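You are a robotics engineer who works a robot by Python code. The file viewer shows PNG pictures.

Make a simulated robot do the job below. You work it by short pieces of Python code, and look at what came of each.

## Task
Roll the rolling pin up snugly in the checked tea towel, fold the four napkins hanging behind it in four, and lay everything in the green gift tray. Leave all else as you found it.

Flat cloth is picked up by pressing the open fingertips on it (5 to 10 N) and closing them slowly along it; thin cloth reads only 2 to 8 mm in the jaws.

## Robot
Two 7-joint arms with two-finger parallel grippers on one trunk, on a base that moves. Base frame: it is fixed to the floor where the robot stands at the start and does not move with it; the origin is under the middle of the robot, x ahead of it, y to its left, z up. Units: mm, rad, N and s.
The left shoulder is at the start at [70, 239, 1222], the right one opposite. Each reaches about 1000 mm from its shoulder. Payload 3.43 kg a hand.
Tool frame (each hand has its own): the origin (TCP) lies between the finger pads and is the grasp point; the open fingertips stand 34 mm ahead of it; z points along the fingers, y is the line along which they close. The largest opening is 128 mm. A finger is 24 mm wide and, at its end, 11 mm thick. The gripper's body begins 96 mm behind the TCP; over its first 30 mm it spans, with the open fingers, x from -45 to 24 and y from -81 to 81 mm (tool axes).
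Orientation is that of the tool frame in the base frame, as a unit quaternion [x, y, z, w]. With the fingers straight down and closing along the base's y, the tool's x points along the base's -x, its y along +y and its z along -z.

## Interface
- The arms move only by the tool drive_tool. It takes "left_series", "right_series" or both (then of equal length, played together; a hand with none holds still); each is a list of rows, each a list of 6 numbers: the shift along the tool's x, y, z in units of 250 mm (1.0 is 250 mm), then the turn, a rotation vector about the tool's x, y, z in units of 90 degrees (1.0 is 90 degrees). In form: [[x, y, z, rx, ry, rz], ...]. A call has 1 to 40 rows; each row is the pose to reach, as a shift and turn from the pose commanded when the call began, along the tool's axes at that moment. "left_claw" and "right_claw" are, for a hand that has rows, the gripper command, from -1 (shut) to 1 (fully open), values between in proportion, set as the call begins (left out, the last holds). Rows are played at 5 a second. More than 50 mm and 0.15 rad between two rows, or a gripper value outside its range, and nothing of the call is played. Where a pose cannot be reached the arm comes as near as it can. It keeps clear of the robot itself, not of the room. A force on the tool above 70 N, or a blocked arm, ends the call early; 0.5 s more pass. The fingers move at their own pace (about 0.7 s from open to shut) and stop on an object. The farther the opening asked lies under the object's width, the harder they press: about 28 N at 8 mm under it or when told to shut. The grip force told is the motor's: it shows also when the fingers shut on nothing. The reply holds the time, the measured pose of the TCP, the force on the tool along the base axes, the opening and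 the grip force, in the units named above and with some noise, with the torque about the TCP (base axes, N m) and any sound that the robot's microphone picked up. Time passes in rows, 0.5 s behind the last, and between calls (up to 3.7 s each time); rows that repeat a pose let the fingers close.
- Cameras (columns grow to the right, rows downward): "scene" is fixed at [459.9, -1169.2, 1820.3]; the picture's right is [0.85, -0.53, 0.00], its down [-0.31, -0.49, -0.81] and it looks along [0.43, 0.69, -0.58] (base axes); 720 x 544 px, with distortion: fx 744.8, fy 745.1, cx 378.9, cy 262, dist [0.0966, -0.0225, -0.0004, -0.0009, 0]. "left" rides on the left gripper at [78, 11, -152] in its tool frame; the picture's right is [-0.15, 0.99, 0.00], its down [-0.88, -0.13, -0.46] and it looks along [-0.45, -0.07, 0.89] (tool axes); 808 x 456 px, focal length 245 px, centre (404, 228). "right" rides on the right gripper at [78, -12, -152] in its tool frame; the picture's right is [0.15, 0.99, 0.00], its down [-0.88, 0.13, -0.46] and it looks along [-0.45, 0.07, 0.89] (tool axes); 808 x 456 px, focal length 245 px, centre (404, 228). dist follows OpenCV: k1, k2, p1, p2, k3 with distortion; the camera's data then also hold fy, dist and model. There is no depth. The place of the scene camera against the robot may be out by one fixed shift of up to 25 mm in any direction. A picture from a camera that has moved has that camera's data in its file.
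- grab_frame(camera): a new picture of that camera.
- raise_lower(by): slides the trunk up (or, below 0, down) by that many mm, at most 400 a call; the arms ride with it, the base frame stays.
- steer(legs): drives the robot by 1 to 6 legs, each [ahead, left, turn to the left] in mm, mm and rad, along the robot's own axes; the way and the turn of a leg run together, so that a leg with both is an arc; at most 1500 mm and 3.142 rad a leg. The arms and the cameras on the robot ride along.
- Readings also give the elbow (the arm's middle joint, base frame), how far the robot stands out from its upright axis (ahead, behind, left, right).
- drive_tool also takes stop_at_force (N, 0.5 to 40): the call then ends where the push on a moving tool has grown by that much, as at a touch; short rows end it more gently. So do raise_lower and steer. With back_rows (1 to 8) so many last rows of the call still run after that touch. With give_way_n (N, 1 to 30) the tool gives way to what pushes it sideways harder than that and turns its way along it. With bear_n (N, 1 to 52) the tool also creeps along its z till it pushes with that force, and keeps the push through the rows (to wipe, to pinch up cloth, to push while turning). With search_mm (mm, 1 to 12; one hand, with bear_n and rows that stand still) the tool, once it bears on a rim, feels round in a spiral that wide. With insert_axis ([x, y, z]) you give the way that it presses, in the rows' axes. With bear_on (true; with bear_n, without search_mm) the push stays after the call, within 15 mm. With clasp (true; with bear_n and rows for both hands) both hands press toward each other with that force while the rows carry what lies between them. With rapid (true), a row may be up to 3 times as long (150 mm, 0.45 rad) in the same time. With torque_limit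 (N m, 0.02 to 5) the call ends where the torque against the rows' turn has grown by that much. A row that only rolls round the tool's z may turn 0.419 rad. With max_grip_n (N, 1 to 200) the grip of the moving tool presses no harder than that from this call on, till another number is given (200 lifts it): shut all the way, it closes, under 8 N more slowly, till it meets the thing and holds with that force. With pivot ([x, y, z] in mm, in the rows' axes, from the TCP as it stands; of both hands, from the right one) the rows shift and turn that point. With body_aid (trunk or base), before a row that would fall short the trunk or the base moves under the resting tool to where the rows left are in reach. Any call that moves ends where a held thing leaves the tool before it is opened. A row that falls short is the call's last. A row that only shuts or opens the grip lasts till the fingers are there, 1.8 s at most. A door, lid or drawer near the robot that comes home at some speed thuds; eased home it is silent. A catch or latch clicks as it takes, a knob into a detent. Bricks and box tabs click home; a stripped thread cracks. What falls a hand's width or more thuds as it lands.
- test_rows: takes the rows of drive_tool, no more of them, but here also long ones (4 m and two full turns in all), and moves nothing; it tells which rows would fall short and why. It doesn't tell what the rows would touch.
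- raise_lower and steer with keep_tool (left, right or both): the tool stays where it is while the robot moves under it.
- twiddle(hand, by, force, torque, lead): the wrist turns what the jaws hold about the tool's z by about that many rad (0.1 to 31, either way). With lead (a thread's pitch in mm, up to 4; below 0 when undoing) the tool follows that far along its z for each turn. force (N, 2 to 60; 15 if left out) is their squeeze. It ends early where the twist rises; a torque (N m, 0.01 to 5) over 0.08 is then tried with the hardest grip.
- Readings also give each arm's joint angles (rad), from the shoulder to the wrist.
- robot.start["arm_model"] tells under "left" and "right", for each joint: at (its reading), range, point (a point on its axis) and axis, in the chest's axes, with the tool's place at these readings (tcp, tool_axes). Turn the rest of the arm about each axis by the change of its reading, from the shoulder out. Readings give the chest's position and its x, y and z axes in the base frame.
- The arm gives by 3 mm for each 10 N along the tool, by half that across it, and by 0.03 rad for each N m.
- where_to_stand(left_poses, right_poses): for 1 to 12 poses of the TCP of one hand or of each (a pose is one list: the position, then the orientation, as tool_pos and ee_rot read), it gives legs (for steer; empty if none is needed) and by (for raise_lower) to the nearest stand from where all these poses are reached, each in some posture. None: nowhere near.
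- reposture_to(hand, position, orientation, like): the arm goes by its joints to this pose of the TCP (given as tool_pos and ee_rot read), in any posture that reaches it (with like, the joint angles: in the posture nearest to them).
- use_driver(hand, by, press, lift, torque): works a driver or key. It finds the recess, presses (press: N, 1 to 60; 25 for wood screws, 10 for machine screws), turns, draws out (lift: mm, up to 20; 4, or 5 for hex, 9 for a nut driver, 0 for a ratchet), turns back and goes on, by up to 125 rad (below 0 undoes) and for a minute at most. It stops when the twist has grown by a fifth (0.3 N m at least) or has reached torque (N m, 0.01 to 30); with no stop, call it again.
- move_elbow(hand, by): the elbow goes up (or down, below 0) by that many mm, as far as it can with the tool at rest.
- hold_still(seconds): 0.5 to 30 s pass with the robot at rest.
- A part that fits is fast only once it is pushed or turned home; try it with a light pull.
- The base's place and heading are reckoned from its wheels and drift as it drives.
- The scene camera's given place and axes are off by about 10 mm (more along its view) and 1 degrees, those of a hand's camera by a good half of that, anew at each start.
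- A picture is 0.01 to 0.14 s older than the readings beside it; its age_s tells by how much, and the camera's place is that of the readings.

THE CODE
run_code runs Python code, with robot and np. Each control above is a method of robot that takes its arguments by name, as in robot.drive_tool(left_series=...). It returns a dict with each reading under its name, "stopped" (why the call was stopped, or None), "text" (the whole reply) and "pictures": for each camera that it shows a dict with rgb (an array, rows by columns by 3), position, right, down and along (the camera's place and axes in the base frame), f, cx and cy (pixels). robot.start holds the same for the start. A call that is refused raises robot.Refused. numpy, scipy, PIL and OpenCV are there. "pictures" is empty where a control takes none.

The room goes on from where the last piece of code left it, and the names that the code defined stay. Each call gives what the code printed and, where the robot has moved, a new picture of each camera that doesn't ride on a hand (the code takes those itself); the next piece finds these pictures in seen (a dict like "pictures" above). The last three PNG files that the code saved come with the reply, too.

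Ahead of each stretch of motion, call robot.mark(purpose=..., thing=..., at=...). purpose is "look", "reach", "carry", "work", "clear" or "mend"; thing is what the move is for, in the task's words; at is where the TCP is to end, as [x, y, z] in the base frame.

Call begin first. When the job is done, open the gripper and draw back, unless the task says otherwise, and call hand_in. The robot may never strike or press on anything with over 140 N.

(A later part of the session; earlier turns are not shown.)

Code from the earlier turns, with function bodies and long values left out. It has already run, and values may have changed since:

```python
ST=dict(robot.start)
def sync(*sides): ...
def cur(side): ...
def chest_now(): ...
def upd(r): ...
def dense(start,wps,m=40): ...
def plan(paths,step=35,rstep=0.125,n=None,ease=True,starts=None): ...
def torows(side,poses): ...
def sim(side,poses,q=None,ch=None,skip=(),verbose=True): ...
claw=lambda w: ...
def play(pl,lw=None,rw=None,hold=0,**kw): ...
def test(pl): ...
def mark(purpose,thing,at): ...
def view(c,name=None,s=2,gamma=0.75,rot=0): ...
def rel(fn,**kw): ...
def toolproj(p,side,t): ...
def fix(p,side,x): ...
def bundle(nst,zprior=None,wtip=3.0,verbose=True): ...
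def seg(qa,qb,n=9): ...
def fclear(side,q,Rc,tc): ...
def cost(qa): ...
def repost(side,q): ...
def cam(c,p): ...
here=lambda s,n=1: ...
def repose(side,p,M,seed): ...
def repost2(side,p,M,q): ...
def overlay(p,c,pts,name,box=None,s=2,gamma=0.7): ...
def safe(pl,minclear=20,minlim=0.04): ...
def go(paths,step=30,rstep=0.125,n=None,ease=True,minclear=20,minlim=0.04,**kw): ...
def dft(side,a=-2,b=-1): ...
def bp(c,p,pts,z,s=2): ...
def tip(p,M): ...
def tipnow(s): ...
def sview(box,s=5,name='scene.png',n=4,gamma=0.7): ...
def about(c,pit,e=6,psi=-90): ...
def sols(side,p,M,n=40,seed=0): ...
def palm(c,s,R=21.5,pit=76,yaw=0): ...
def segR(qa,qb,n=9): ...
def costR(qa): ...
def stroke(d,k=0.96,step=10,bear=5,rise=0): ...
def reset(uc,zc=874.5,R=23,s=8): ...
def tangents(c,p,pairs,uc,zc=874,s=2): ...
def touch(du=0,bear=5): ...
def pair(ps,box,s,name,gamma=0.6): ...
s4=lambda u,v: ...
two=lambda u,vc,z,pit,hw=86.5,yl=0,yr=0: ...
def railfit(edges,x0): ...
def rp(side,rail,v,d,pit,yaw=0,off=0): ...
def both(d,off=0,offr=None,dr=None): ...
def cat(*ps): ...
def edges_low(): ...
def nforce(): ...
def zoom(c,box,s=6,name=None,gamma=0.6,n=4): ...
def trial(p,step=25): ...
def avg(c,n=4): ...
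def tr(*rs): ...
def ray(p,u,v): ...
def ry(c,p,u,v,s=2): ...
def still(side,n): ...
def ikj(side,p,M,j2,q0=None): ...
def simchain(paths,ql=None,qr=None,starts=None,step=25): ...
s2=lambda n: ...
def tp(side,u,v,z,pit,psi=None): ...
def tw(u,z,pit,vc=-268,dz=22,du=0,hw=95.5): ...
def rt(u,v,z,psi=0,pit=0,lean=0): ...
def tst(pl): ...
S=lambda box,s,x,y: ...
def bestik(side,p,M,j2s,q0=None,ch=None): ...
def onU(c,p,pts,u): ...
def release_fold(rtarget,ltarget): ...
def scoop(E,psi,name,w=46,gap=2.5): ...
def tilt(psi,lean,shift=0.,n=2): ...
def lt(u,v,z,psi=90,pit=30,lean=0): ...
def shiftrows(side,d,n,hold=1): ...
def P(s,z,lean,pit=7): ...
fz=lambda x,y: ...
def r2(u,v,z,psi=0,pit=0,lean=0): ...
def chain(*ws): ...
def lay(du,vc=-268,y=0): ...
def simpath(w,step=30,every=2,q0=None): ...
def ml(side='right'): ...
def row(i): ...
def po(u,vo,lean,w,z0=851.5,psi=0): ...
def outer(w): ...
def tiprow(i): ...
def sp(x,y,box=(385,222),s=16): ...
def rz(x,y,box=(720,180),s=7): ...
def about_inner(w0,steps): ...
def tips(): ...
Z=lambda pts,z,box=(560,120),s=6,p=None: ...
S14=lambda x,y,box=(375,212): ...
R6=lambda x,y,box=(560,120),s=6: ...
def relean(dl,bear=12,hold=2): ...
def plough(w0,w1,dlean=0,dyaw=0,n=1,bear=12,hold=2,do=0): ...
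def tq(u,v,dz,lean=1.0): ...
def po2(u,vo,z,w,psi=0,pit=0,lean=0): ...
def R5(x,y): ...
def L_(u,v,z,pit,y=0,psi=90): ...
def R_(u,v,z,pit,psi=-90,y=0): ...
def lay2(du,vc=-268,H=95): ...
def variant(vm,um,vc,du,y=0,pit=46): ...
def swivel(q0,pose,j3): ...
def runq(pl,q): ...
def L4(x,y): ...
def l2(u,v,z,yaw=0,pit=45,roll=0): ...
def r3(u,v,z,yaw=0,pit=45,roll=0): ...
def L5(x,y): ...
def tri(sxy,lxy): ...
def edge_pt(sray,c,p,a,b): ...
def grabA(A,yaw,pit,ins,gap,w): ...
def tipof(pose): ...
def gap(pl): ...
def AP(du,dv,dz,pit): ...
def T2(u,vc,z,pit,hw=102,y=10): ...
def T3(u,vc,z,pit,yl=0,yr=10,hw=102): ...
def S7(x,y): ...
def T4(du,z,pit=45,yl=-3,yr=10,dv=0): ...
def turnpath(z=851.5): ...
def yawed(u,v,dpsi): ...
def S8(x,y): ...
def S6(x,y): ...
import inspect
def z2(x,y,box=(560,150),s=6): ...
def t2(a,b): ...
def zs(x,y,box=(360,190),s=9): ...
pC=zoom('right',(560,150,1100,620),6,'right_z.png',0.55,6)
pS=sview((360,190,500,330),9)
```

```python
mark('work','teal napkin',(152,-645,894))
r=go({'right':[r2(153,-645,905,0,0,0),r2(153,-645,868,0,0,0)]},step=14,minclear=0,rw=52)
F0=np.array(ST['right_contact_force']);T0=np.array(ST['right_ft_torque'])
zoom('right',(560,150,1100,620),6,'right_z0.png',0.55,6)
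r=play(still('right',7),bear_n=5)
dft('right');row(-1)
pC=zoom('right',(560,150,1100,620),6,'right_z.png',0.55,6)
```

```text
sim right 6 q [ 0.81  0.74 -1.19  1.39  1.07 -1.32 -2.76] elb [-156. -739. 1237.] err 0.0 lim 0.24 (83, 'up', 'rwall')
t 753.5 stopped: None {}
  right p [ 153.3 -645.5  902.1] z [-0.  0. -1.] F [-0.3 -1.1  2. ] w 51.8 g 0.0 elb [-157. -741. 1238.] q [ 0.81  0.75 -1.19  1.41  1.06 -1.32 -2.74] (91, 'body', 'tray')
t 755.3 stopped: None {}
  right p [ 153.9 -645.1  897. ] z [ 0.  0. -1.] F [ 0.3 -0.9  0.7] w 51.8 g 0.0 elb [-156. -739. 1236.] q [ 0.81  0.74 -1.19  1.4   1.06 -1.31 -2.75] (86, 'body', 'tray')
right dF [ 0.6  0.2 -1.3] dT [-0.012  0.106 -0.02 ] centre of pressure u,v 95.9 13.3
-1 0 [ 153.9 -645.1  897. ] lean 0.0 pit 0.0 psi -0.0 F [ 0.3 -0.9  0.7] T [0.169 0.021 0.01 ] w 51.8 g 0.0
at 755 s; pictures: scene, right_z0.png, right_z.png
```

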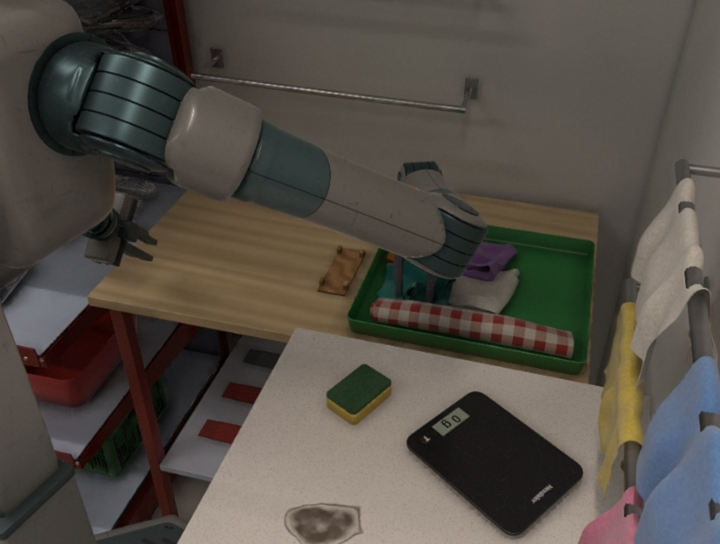

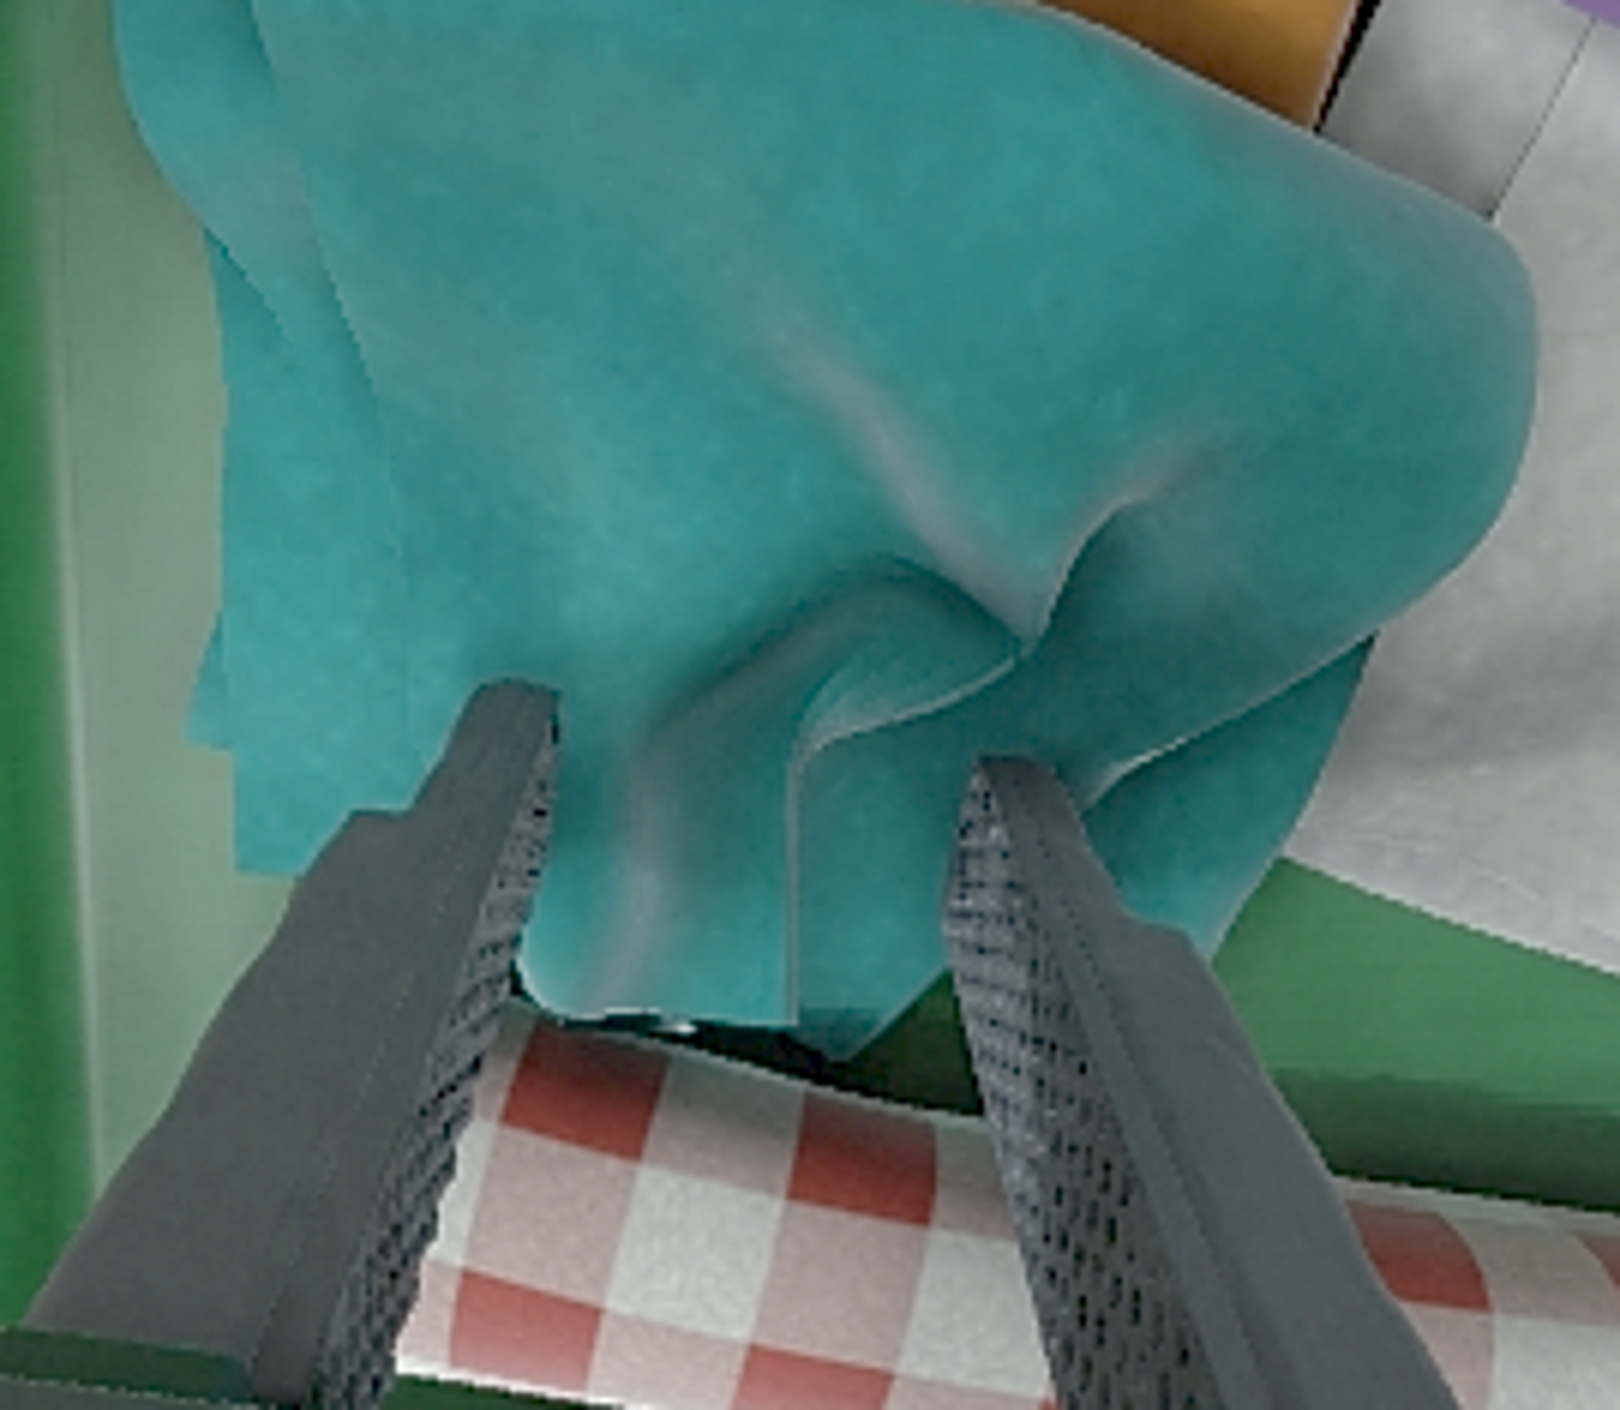

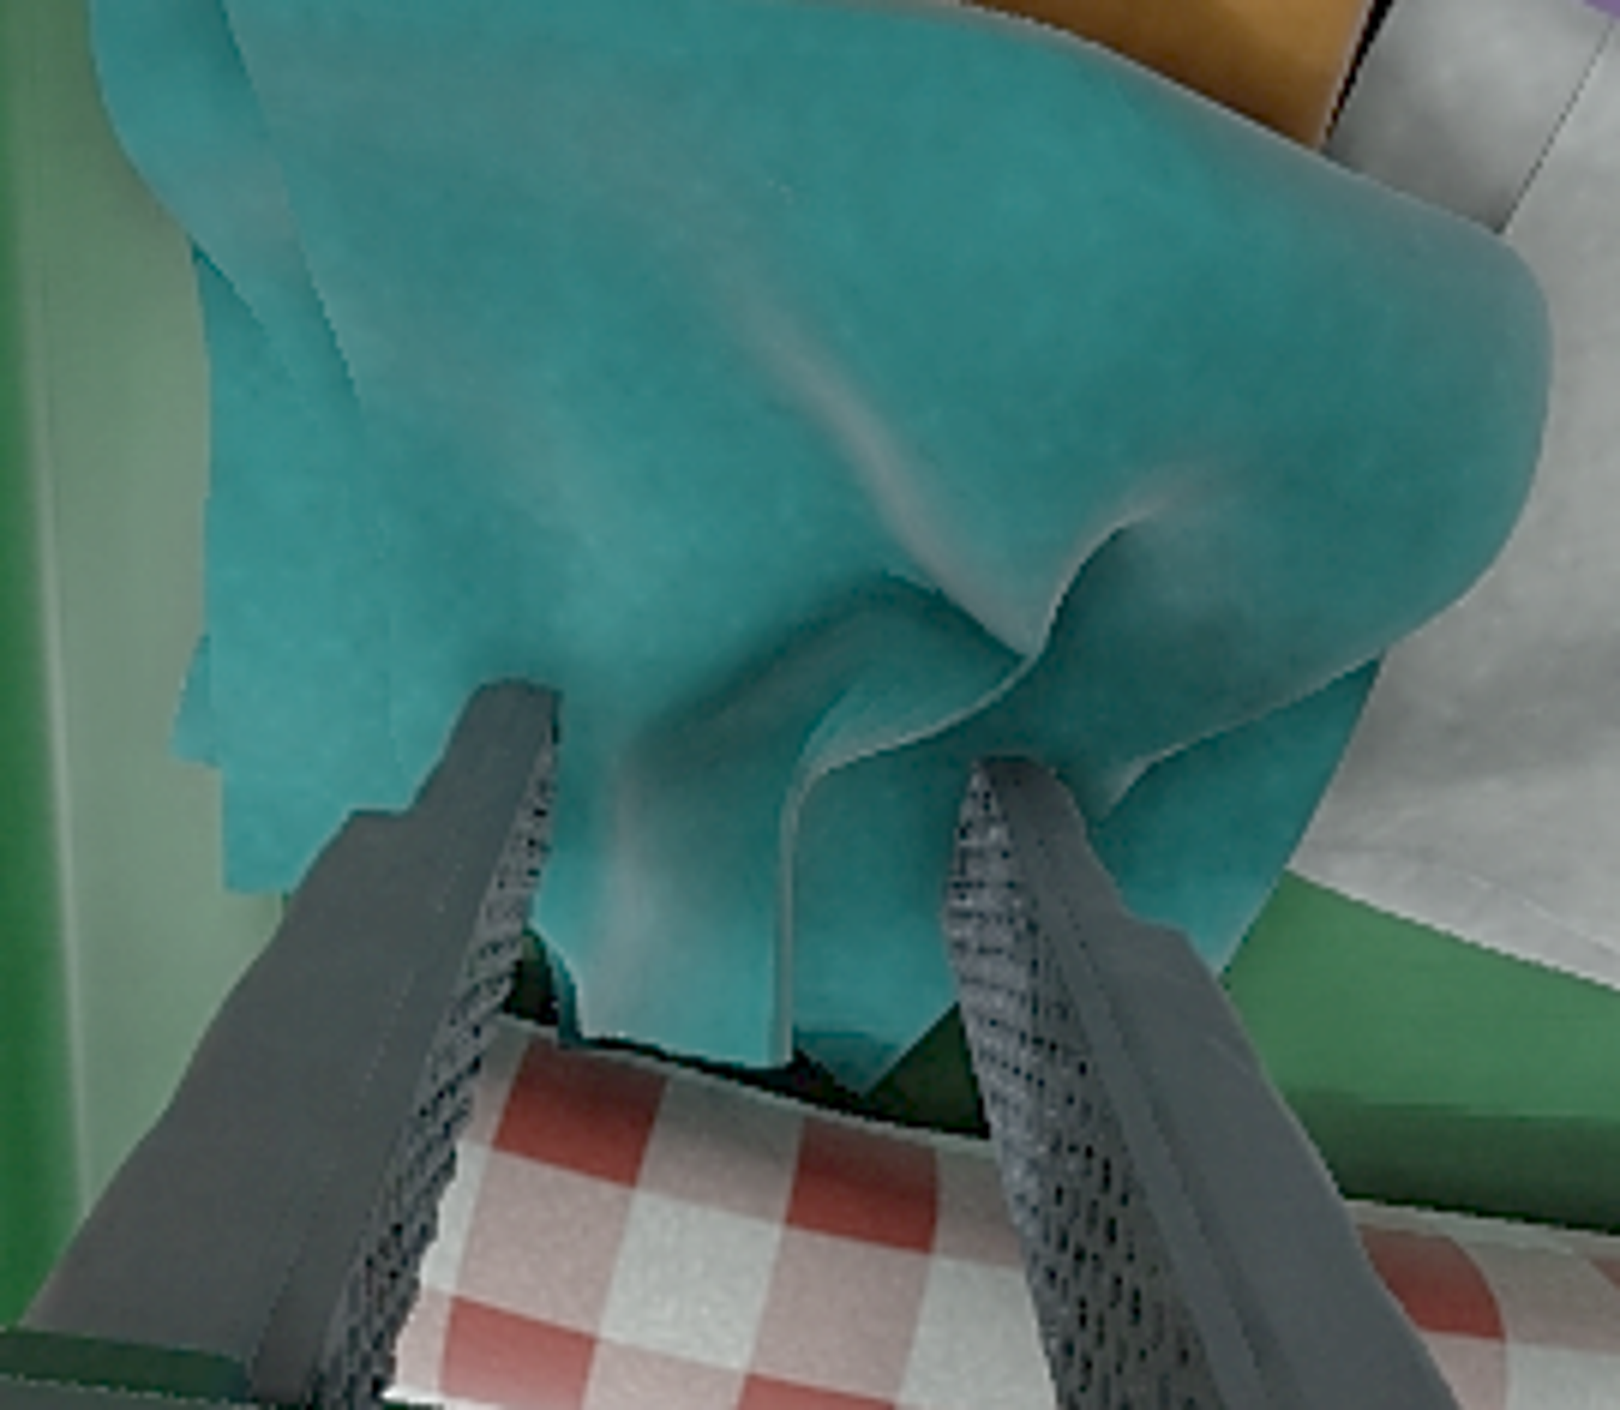

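```python
r=play(still('right',8),bear_n=5)
dft('right');row(-1)
pC=zoom('right',(560,150,1100,620),6,'right_z.png',0.55,6)
```

```text
t 757.1 stopped: None {}
  right p [ 154.  -645.   891.8] z [ 0.  0. -1.] F [-0.6 -1.1  2.9] w 51.8 g 0.1 elb [-156. -737. 1233.] q [ 0.8   0.74 -1.2   1.39  1.06 -1.3  -2.75] (81, 'body', 'tray')
right dF [-0.8 -0.2  2.2] dT [ 0.064 -0.004  0.01 ] centre of pressure u,v 15.0 31.8
-1 0 [ 154.  -645.   891.8] lean 0.0 pit 0.0 psi -0.0 F [-0.6 -1.1  2.9] T [0.233 0.017 0.02 ] w 51.8 g 0.1
at 757 s; pictures: scene, right_z.png
```

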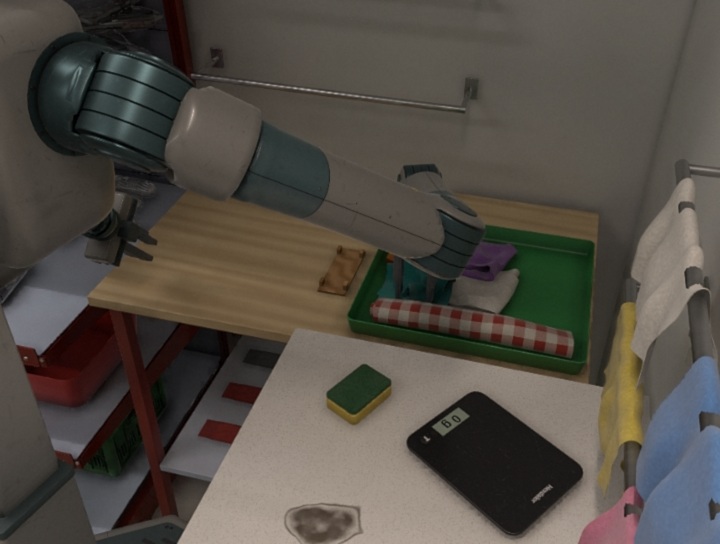

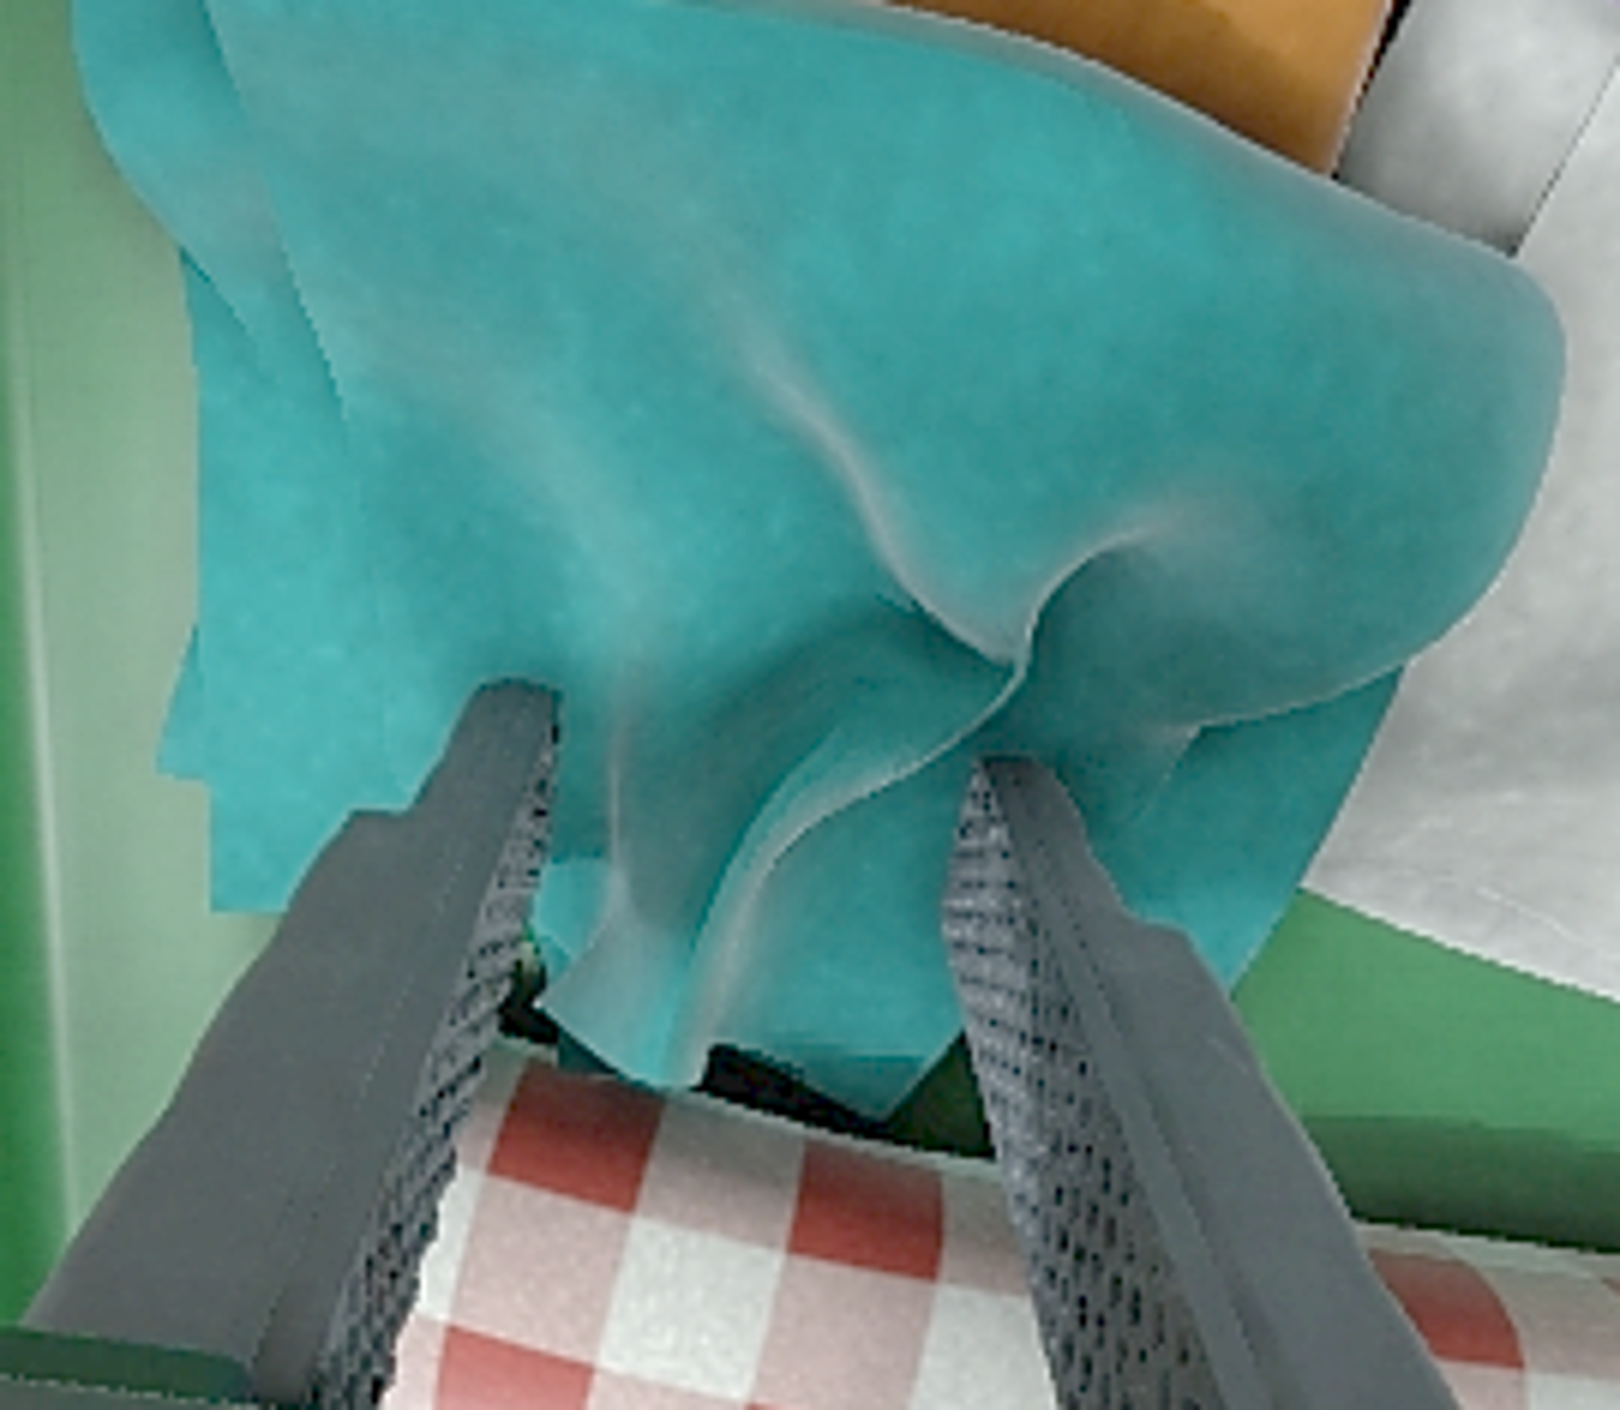

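```python
tp=tipof(cur('right'))
pz=r2(tp[0],tp[1],tp[2],0,0,0.7)
r=play({'right':[pz]*7},bear_n=6)
dft('right',-3,-1);row(-1)
r=play(still('right',4),bear_n=6,rw=72)
row(-1)
pC=zoom('right',(560,150,1100,620),6,'right_z.png',0.55,6)
```

```text
t 758.7 stopped: None {}
  right p [ 153.9 -645.5  891.5] z [-0.    0.01 -1.  ] F [-0.5 -0.7  5.6] w 51.8 g 0.1 elb [-156. -737. 1234.] q [ 0.8   0.74 -1.19  1.38  1.07 -1.3  -2.77] (80, 'body', 'tray')
right dF [-0.8  0.2  4.9] dT [-0.007  0.007 -0.02 ] centre of pressure u,v 4.1 -2.7
-1 0 [ 153.9 -645.5  891.5] lean 0.44 pit -0.2 psi 0.0 F [-0.5 -0.7  5.6] T [ 0.162  0.028 -0.01 ] w 51.8 g 0.1
t 759.9 stopped: None {}
  right p [ 154.3 -644.7  891.4] z [-0.    0.01 -1.  ] F [-0.5 -0.9  6. ] w 71.8 g 0.1 elb [-155. -736. 1233.] q [ 0.8   0.74 -1.19  1.38  1.06 -1.3  -2.77] (81, 'body', 'tray')
-1 0 [ 154.3 -644.7  891.4] lean 0.34 pit -0.24 psi 0.0 F [-0.5 -0.9  6. ] T [ 0.142 -0.008 -0.01 ] w 71.8 g 0.1
at 760 s; pictures: scene, right_z.png
```

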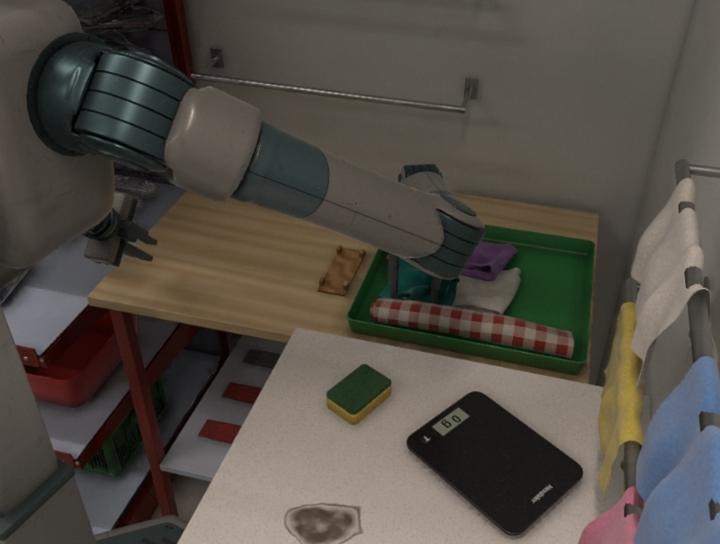

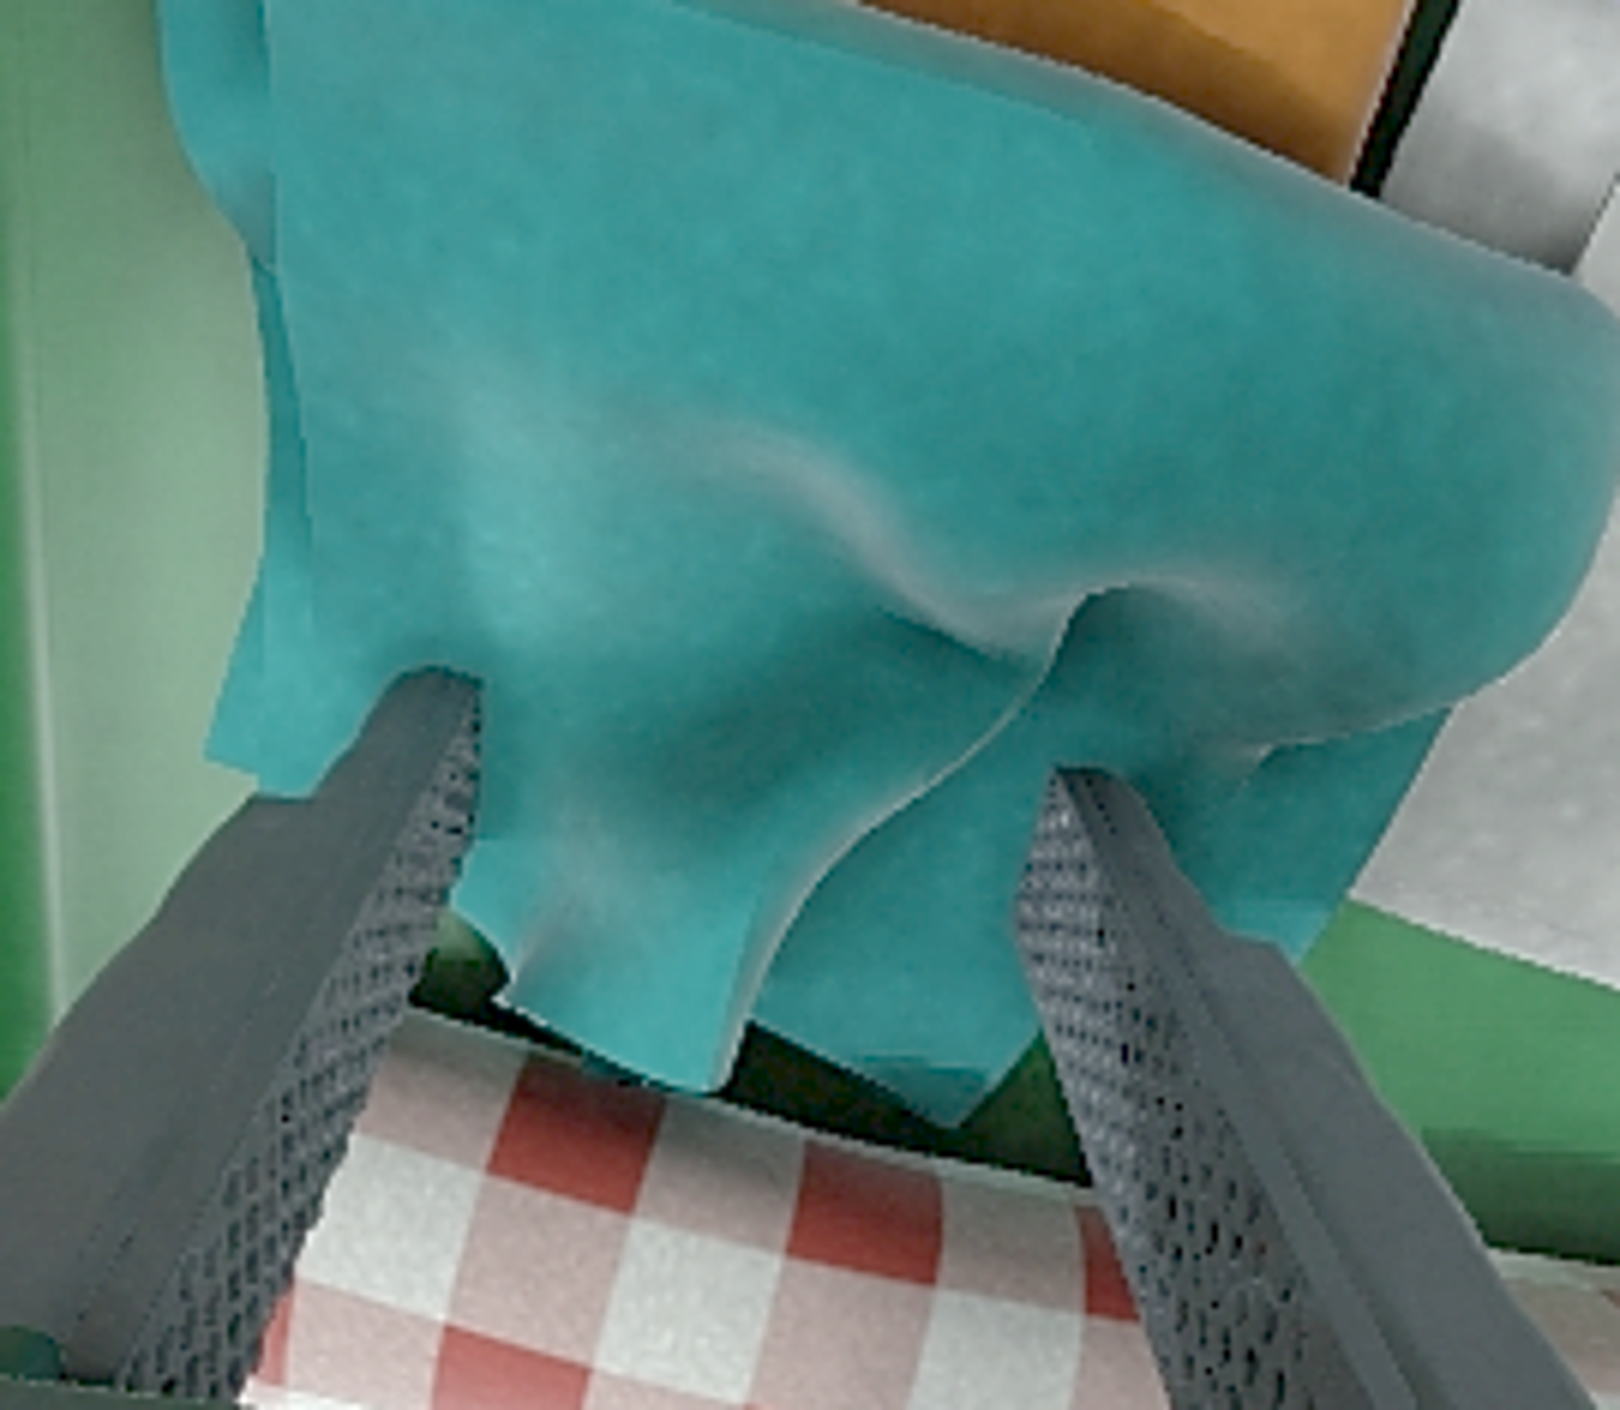

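```python
tp=tipof(cur('right'))
pz=r2(tp[0],tp[1],tp[2],0,-0.2,-0.15)
r=play({'right':[pz]*5},bear_n=7)
row(-1)
```

```text
t 761.1 stopped: None {}
  right p [ 154.5 -644.7  891.3] z [-0.  0. -1.] F [-0.7 -0.7  6.5] w 71.8 g 0.0 elb [-155. -736. 1233.] q [ 0.8   0.74 -1.19  1.38  1.06 -1.3  -2.76] (80, 'body', 'tray')
-1 0 [ 154.5 -644.7  891.3] lean 0.04 pit -0.11 psi -0.0 F [-0.7 -0.7  6.5] T [ 0.122 -0.03   0.02 ] w 71.8 g 0.0
at 761 s; pictures: scene
```

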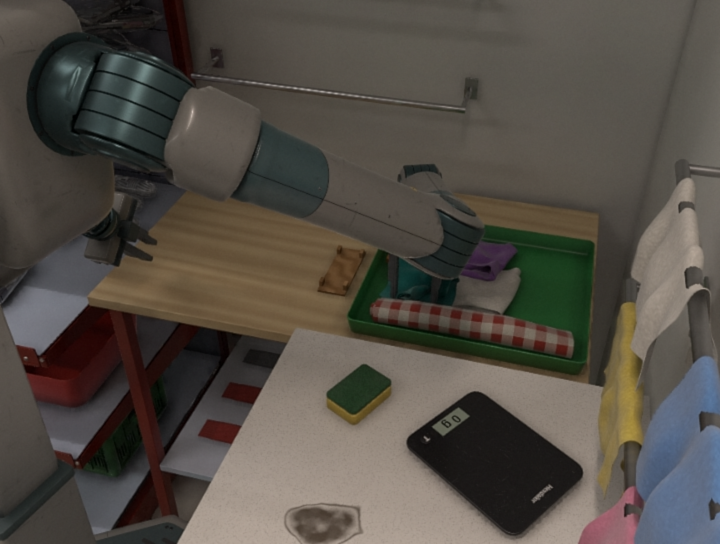

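```python
tp=tipof(cur('right'))
pz=r2(tp[0],tp[1],tp[2],0,-0.2,-0.8)
r=play({'right':[pz]*5},bear_n=7)
row(-1)
```

```text
t 762.4 stopped: None {}
  right p [ 154.2 -644.5  891.2] z [ 0. -0. -1.] F [-0.5 -1.4  7. ] w 71.8 g 0.0 elb [-155. -736. 1233.] q [ 0.8   0.74 -1.2   1.38  1.05 -1.3  -2.76] (80, 'body', 'tray')
-1 0 [ 154.2 -644.5  891.2] lean -0.26 pit 0.02 psi -0.0 F [-0.5 -1.4  7. ] T [ 0.291 -0.009  0.03 ] w 71.8 g 0.0
at 762 s; pictures: scene
```

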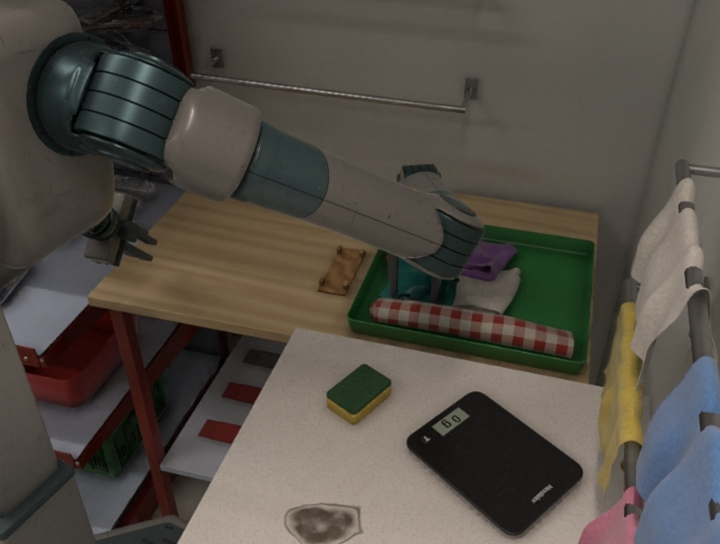

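```python
r=play(still('right',3),bear_n=7,rw=88)
row(-1)
pC=zoom('right',(560,150,1140,620),5,'right_z.png',0.55,6)
```

```text
t 763.4 stopped: None {}
  right p [ 154.6 -644.   891.4] z [ 0.   -0.01 -1.  ] F [-0.4 -1.   7.1] w 87.4 g 0.1 elb [-155. -736. 1233.] q [ 0.8   0.74 -1.2   1.39  1.04 -1.31 -2.75] (80, 'body', 'tray')
-1 0 [ 154.6 -644.   891.4] lean -0.51 pit 0.05 psi -0.0 F [-0.4 -1.   7.1] T [ 0.276 -0.009  0.02 ] w 87.4 g 0.1
at 763 s; pictures: scene, right_z.png
```

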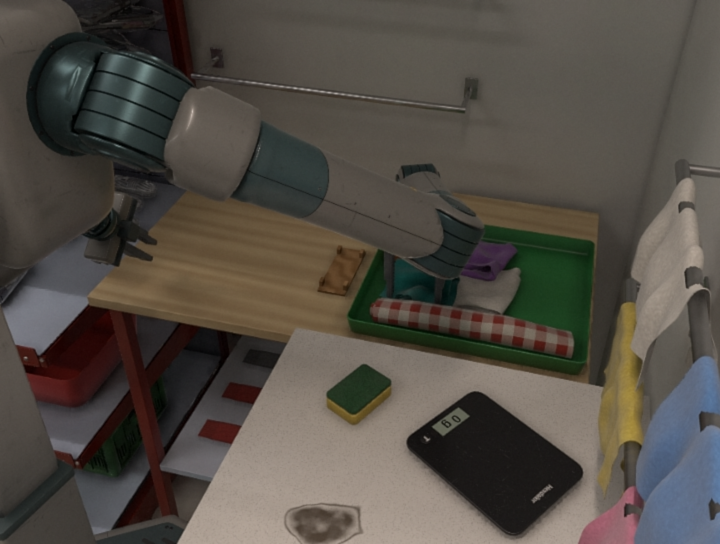

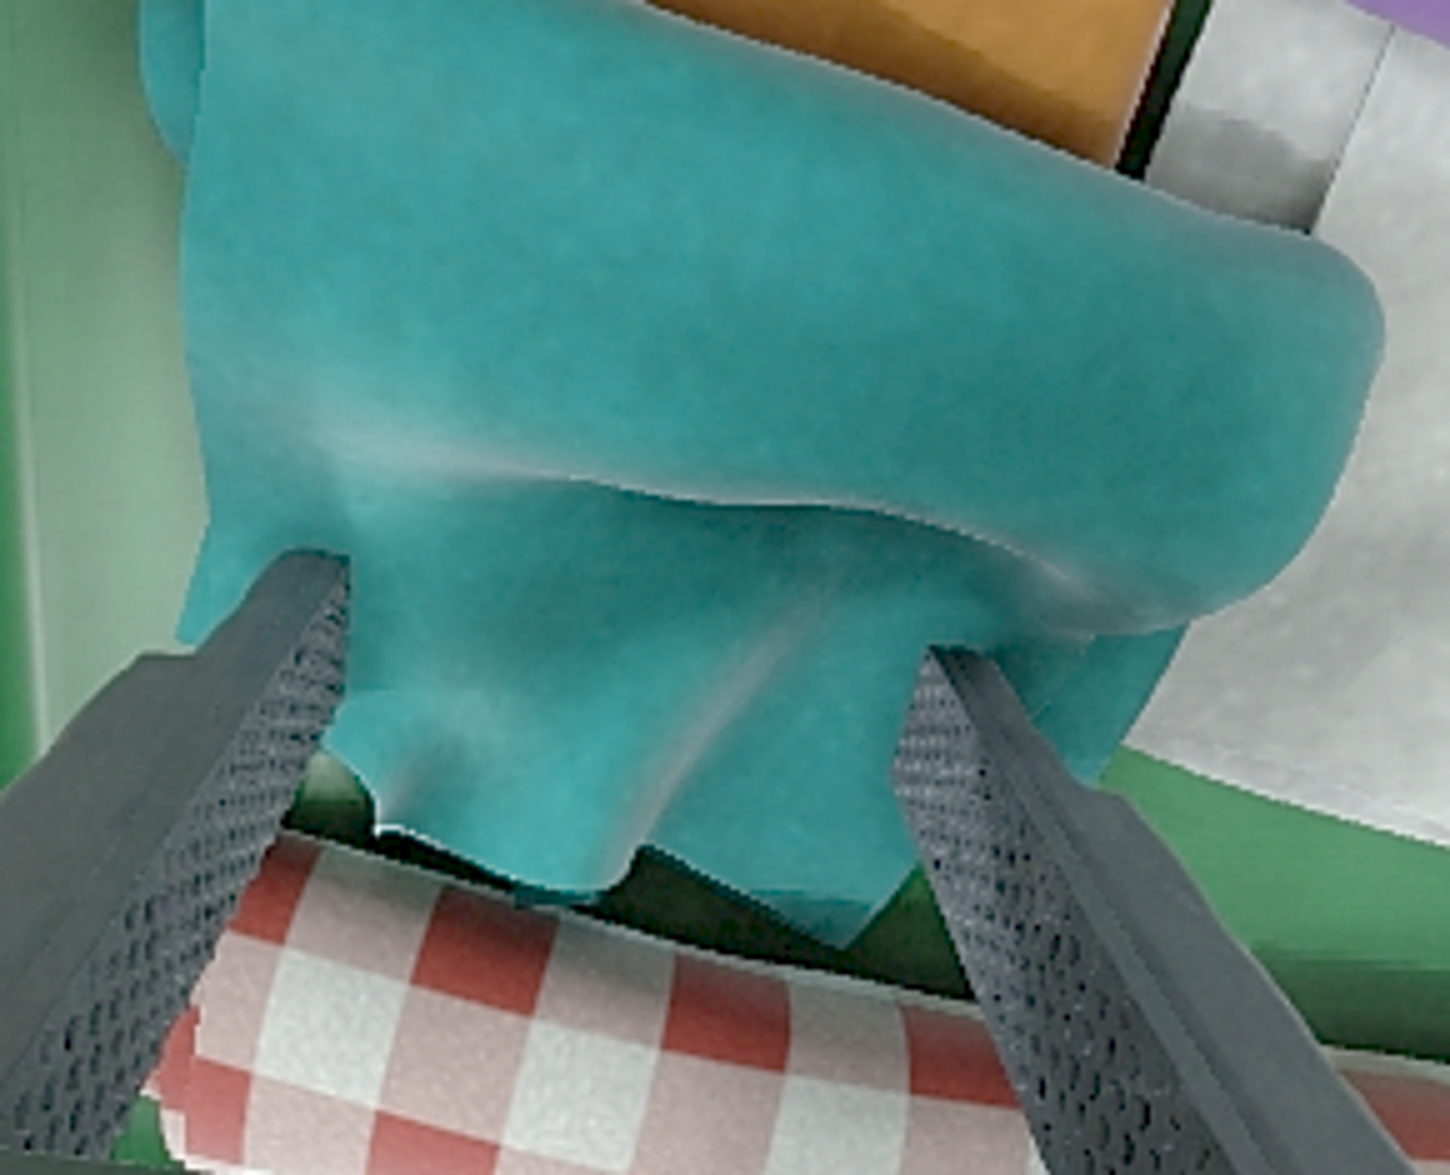

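```python
tp=tipof(cur('right'))
c=cur('right')
r=play({'right':[(c[0]+np.array([0,-d,0]),c[1]) for d in (3,5,5,5)]},bear_n=6,rw=98)
row(-1)
zoom('right',(560,150,1140,620),5,'right_z0.png',0.55,6)
tp=tipof(cur('right'))
r=go({'right':[r2(tp[0],tp[1],885,0,0,0),r2(160,-648,925,0,0,0)]},step=18,minclear=0)
pC=zoom('right',(560,150,1100,620),6,'right_z.png',0.55,6)
pS=sview((360,190,500,330),9)
```

```text
t 764.4 stopped: None {}
  right p [ 154.3 -648.1  891.4] z [ 0.   -0.01 -1.  ] F [ 0.1 -0.1  6.2] w 98.0 g 0.0 elb [-157. -737. 1234.] q [ 0.8   0.74 -1.2   1.38  1.05 -1.3  -2.76] (80, 'body', 'tray')
-1 0 [ 154.3 -648.1  891.4] lean -0.45 pit 0.2 psi -0.0 F [ 0.1 -0.1  6.2] T [0.283 0.012 0.02 ] w 98.0 g 0.0
 sim right 5 q [ 0.88  0.78 -1.17  1.48  1.11 -1.42 -2.73] elb [-155. -752. 1262.] err 0.0 lim 0.23 (86, 'body', 'tray')
t 766.0 stopped: None {}
  right p [ 159.4 -649.8  957. ] z [-0.  0. -1.] F [-0.  -1.3  0.7] w 98.3 g 0.1 elb [-156. -755. 1261.] q [ 0.87  0.79 -1.17  1.5   1.11 -1.42 -2.72] (83, 'up', 'rwall')
at 766 s; pictures: scene, right_z0.png, right_z.png, scene.png
```

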